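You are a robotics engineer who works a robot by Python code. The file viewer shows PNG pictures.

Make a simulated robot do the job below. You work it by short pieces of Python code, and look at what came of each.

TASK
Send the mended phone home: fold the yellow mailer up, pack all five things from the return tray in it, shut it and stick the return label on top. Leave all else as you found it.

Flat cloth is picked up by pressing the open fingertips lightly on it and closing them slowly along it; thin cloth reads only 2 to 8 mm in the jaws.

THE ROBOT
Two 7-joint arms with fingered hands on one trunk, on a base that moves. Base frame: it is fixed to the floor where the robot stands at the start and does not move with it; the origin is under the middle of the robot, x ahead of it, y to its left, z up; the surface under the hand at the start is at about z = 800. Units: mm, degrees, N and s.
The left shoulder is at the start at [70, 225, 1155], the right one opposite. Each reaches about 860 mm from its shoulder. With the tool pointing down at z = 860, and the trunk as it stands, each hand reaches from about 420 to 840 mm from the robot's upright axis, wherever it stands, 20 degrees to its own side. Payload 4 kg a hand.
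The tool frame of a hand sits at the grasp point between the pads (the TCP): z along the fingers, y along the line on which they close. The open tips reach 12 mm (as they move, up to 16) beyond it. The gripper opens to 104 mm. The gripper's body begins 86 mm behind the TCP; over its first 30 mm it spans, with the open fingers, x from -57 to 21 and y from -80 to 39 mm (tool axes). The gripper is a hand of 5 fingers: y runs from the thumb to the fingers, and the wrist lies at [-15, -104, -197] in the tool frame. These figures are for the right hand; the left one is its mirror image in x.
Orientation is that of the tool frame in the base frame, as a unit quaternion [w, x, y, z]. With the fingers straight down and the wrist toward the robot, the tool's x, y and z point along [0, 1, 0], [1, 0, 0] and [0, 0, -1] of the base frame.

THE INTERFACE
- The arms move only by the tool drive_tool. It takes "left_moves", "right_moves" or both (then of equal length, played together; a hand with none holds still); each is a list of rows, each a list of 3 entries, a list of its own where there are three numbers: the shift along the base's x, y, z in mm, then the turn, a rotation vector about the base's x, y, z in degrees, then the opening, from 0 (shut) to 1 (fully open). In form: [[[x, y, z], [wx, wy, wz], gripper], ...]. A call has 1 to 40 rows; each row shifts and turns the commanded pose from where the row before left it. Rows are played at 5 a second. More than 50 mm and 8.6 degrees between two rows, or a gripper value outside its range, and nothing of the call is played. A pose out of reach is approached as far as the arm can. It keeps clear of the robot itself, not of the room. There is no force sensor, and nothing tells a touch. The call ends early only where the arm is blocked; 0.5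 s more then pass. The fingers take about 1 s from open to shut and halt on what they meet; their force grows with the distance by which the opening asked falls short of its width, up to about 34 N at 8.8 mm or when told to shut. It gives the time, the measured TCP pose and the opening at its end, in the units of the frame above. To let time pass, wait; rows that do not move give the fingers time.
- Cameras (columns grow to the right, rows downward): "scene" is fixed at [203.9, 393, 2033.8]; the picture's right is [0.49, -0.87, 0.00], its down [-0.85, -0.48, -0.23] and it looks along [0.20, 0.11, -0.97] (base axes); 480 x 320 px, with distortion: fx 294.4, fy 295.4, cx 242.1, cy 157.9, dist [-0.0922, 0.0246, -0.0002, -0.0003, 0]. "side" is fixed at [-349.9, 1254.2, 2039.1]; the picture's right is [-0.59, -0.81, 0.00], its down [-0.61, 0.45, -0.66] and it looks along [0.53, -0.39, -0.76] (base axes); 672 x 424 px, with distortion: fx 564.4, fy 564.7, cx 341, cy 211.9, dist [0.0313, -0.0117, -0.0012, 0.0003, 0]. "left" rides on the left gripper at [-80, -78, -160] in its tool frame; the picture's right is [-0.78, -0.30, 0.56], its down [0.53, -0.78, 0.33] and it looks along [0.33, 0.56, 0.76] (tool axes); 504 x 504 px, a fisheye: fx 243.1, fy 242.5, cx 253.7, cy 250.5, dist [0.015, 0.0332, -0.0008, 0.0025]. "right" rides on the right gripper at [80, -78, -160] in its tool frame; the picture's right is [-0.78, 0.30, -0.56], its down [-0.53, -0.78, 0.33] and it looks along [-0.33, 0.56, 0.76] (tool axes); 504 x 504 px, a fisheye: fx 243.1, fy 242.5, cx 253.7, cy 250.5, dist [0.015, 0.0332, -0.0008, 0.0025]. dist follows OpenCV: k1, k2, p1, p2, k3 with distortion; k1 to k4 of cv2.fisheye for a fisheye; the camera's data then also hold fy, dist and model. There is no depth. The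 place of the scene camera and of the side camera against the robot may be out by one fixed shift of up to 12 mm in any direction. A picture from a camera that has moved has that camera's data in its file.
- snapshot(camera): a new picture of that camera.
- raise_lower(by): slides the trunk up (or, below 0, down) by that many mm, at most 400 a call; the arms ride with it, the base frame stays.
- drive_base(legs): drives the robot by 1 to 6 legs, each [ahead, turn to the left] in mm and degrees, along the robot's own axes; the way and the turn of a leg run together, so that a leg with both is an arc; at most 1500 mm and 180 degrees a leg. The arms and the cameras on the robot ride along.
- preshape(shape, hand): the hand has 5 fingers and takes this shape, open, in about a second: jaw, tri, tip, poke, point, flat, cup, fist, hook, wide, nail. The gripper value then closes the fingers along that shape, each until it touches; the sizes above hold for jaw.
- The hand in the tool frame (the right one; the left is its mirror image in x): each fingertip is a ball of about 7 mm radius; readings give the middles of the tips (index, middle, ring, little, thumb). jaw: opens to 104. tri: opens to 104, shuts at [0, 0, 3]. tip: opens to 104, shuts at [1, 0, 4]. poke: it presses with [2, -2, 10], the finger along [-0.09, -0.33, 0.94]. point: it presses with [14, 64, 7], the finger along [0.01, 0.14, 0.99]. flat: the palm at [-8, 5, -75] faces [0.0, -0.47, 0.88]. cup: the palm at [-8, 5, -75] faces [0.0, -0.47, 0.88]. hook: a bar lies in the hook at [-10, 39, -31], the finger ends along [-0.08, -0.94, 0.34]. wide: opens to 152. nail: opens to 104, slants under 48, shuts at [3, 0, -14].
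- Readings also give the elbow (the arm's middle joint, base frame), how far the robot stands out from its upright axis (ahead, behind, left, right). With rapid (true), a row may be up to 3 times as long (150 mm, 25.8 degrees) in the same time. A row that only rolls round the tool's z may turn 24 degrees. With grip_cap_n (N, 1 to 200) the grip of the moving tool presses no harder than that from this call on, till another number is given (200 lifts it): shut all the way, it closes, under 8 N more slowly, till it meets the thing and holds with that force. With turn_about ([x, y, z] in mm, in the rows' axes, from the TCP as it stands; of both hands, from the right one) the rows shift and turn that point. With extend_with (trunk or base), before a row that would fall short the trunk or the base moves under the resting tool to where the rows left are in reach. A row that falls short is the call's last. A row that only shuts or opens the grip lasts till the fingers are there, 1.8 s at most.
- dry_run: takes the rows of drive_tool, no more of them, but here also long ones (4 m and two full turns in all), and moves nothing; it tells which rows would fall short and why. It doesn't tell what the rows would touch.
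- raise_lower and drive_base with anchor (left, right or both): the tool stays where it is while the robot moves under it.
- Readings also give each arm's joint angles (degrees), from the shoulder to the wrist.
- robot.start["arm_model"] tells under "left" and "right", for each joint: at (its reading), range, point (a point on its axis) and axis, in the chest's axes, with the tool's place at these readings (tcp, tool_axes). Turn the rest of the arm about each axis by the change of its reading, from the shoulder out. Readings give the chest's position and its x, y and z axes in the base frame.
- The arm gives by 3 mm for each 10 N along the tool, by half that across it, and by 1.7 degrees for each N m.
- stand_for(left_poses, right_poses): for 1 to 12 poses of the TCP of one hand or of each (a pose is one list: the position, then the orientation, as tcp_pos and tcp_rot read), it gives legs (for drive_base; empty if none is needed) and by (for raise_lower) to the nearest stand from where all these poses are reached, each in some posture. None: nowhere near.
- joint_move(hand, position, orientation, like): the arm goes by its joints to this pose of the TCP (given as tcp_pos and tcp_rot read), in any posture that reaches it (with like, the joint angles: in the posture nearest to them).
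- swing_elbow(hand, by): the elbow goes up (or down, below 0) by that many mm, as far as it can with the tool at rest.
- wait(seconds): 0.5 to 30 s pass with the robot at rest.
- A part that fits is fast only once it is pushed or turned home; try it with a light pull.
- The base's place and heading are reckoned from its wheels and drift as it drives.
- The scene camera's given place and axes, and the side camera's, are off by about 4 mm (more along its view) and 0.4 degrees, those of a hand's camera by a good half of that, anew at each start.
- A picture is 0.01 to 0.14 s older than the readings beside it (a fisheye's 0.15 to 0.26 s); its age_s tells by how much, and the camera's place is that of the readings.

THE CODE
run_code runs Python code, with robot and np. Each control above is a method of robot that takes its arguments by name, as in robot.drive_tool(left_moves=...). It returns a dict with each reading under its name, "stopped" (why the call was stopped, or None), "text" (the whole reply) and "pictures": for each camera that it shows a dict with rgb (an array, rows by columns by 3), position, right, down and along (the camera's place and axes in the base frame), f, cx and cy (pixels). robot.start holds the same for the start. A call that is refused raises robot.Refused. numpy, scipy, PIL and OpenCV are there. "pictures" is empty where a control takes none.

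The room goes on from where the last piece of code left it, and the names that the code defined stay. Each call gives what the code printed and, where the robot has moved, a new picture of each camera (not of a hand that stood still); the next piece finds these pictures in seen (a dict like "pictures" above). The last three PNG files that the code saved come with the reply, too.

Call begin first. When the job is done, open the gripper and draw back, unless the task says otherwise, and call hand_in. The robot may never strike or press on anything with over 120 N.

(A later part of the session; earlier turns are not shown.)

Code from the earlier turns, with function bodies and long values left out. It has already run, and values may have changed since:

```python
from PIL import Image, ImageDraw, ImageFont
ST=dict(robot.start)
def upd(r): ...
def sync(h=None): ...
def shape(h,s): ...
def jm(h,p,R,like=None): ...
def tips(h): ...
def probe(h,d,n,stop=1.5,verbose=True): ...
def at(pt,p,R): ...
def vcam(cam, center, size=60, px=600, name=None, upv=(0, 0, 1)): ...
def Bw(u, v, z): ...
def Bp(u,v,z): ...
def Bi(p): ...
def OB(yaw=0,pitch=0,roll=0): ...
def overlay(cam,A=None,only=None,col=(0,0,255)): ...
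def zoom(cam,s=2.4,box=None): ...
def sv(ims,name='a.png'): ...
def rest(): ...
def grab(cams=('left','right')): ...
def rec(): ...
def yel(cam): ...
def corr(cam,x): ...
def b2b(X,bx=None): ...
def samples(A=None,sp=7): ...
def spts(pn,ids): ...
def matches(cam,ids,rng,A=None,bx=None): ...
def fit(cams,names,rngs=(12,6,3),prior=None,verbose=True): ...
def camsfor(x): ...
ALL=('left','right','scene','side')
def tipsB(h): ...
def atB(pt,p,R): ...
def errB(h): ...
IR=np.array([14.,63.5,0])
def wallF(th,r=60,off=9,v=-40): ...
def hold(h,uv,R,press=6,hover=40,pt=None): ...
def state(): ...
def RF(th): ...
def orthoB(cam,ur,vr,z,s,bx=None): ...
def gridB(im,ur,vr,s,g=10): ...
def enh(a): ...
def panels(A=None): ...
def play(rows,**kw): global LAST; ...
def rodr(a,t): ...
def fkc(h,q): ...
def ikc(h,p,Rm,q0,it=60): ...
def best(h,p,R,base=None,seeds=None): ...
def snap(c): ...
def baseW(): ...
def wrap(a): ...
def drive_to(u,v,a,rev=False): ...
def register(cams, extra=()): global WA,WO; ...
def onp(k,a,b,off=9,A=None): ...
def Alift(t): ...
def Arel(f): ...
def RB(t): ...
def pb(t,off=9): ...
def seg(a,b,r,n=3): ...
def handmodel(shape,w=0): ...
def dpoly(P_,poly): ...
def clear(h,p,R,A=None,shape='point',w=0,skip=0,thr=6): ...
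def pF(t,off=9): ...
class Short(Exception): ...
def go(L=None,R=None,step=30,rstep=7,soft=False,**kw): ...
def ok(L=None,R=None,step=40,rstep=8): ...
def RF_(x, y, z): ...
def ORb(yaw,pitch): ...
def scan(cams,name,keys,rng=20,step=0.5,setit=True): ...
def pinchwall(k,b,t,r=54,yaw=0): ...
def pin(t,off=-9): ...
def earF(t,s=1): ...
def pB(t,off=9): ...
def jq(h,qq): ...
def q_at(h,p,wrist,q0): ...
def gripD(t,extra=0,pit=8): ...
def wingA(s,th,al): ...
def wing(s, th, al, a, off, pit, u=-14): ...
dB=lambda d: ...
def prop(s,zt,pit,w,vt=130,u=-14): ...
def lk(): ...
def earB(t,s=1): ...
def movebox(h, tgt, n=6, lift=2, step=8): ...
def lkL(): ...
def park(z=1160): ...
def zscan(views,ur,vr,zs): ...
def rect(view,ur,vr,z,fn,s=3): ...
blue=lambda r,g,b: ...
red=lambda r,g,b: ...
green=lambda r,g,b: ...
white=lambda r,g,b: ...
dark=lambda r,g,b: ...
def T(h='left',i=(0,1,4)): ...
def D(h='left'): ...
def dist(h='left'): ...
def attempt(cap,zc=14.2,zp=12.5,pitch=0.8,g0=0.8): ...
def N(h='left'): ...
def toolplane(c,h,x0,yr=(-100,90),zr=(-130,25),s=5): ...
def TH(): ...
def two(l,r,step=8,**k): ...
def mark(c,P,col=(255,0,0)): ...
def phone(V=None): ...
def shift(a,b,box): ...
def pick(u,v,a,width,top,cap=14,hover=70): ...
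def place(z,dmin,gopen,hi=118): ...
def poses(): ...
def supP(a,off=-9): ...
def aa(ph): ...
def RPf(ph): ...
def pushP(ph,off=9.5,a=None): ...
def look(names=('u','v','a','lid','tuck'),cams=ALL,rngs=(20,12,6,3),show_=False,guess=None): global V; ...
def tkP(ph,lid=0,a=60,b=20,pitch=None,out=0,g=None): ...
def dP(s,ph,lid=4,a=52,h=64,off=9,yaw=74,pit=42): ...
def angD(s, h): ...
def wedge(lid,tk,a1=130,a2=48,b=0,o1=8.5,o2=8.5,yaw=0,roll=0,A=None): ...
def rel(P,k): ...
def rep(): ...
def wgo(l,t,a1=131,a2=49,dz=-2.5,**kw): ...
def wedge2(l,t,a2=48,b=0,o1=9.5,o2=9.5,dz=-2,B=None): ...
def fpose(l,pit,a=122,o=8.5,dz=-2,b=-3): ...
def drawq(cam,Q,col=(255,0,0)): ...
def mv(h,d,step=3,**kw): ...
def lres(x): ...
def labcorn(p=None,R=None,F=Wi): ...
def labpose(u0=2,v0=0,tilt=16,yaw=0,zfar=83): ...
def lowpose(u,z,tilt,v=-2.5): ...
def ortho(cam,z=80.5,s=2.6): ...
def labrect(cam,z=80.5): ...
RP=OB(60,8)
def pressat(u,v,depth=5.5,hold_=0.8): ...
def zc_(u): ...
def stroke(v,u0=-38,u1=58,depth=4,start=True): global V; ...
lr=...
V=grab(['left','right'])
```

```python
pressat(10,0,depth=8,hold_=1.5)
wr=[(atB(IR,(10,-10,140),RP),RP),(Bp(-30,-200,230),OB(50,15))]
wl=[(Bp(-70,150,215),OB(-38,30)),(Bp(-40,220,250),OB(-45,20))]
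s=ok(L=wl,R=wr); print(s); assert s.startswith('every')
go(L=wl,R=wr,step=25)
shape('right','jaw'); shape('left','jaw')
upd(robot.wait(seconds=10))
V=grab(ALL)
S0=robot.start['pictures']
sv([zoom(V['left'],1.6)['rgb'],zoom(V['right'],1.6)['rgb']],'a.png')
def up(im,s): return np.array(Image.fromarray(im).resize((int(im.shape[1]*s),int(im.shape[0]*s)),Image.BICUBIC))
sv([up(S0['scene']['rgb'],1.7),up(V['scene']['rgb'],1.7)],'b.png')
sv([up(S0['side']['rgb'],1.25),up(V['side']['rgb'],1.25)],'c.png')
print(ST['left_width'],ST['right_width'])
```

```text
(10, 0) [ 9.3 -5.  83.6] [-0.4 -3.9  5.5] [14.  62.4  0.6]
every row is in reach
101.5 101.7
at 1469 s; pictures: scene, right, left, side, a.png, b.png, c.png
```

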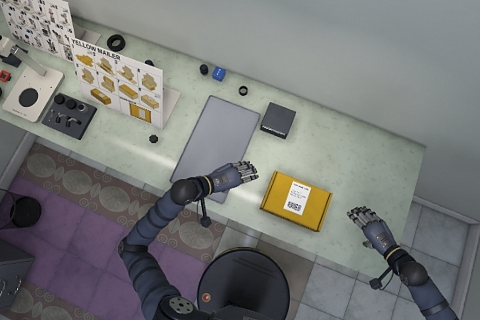

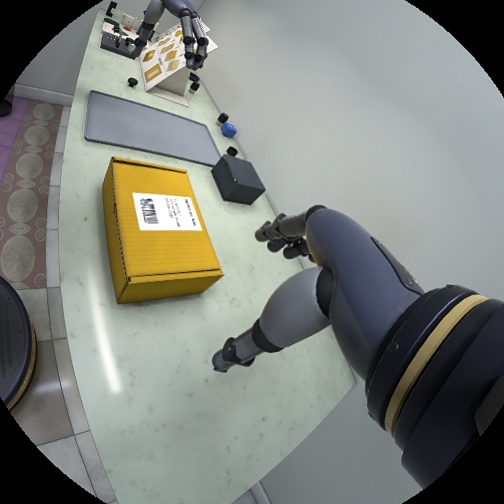

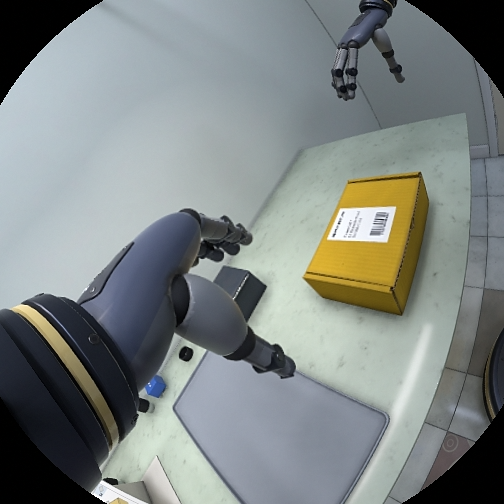

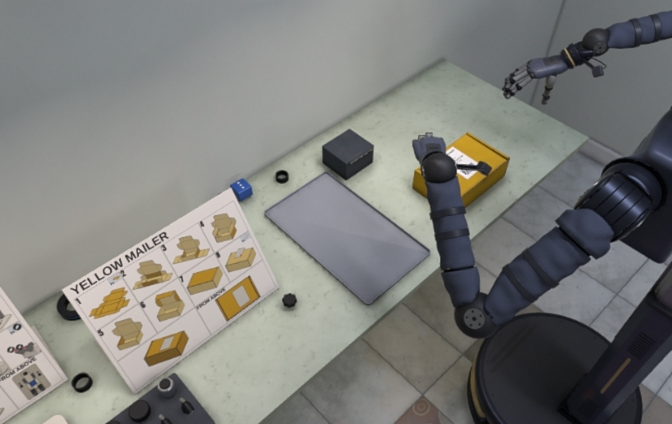

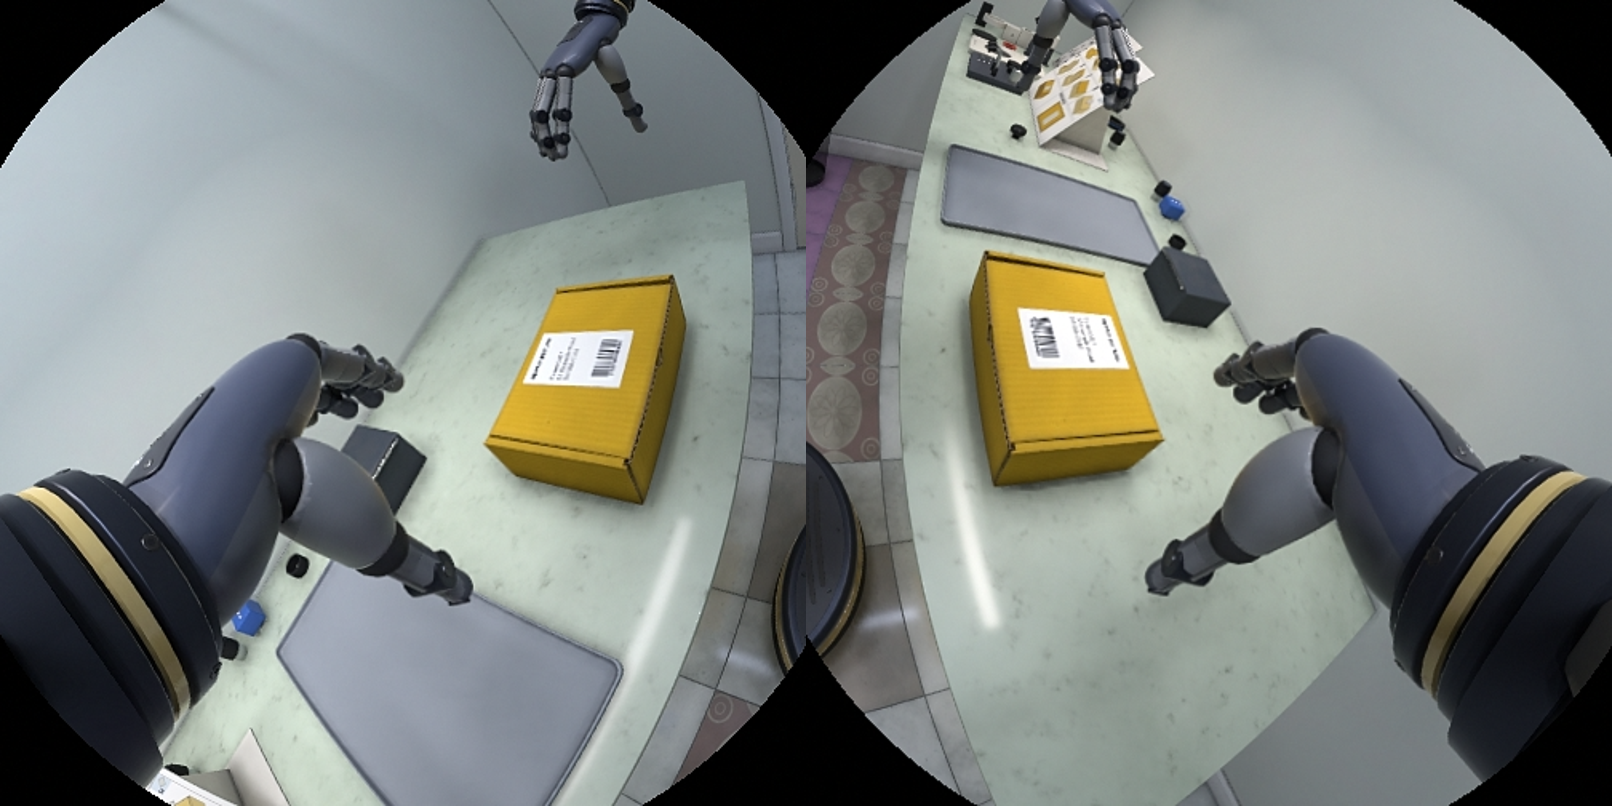

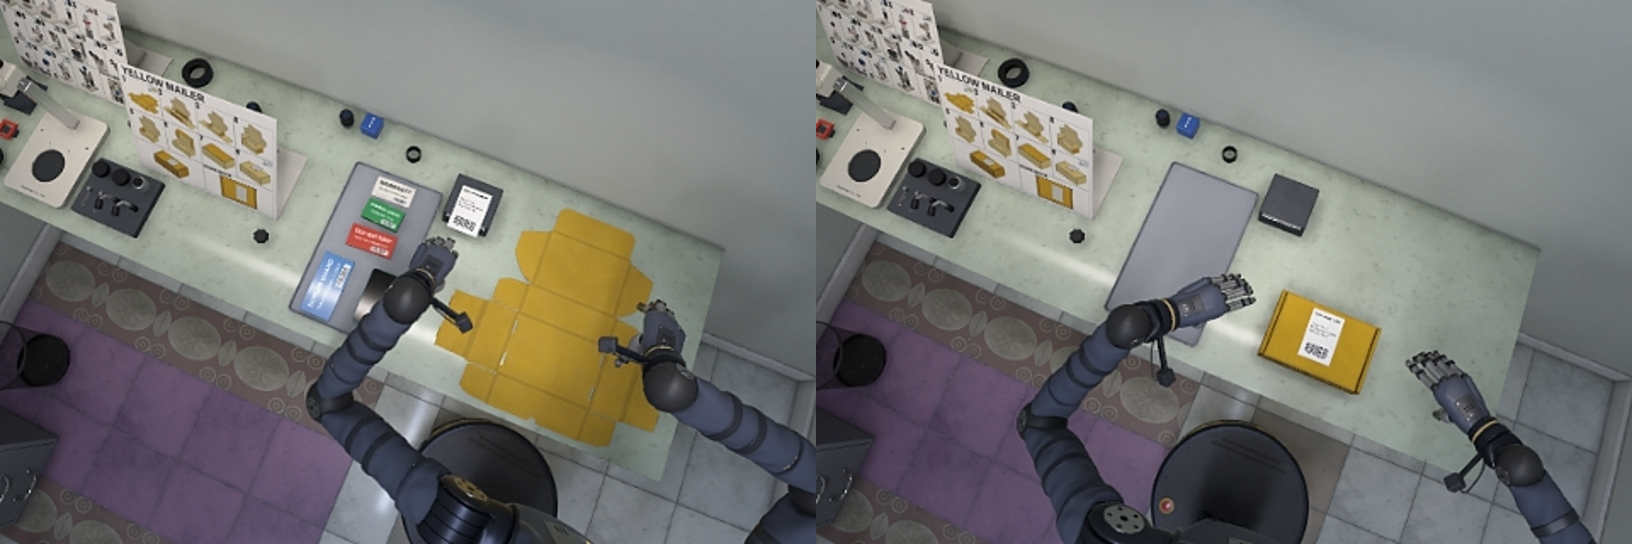

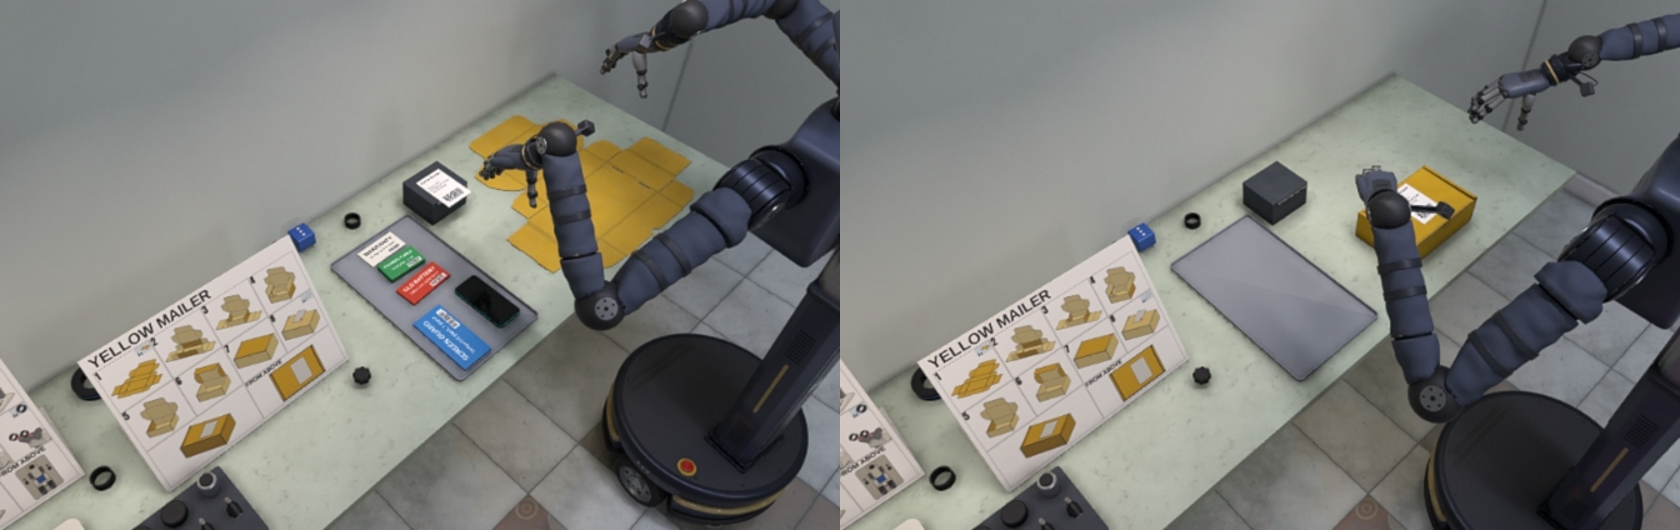

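```python
r=upd(robot.raise_lower(by=110)); sync(); print(r['stopped'])
upd(robot.wait(seconds=3))
V=grab(ALL); print(labrect(V['right']),np.round(tipsB('left')[4]),np.round(tipsB('right')[4]))
```

```text
None
{'u': 11.9, 'v': 0.9, 'size': (110.9, 70.5), 'a': 87.9} [-78. 260. 338.] [ -70. -248.  323.]
at 1474 s; pictures: scene, right, left, side
```

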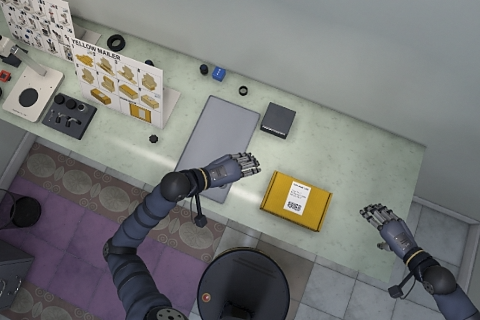

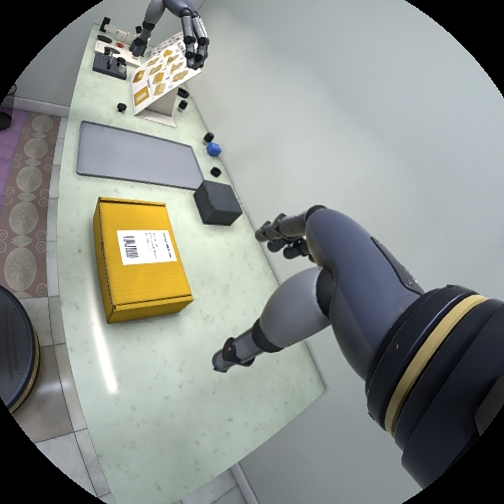

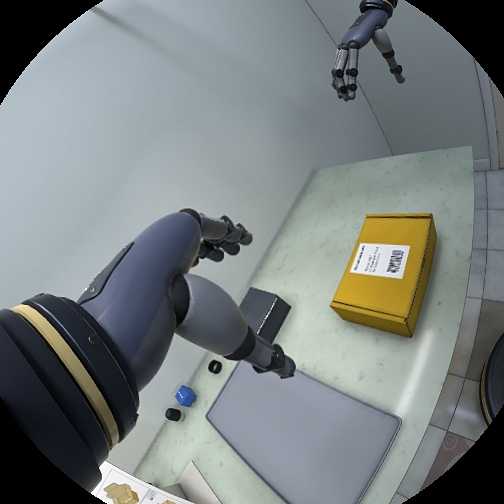

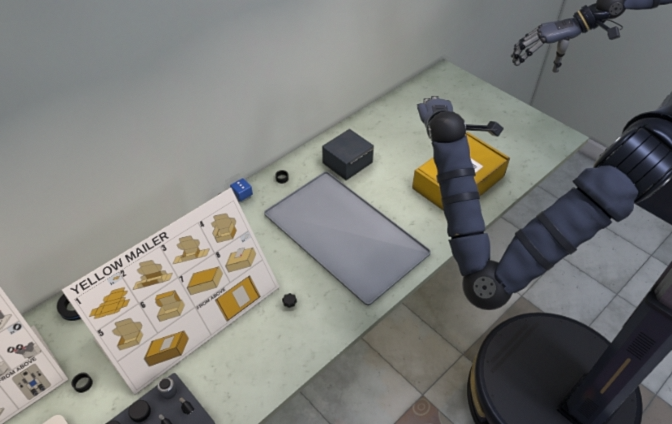

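Request:
hand_in()

```text
Handed in.
```

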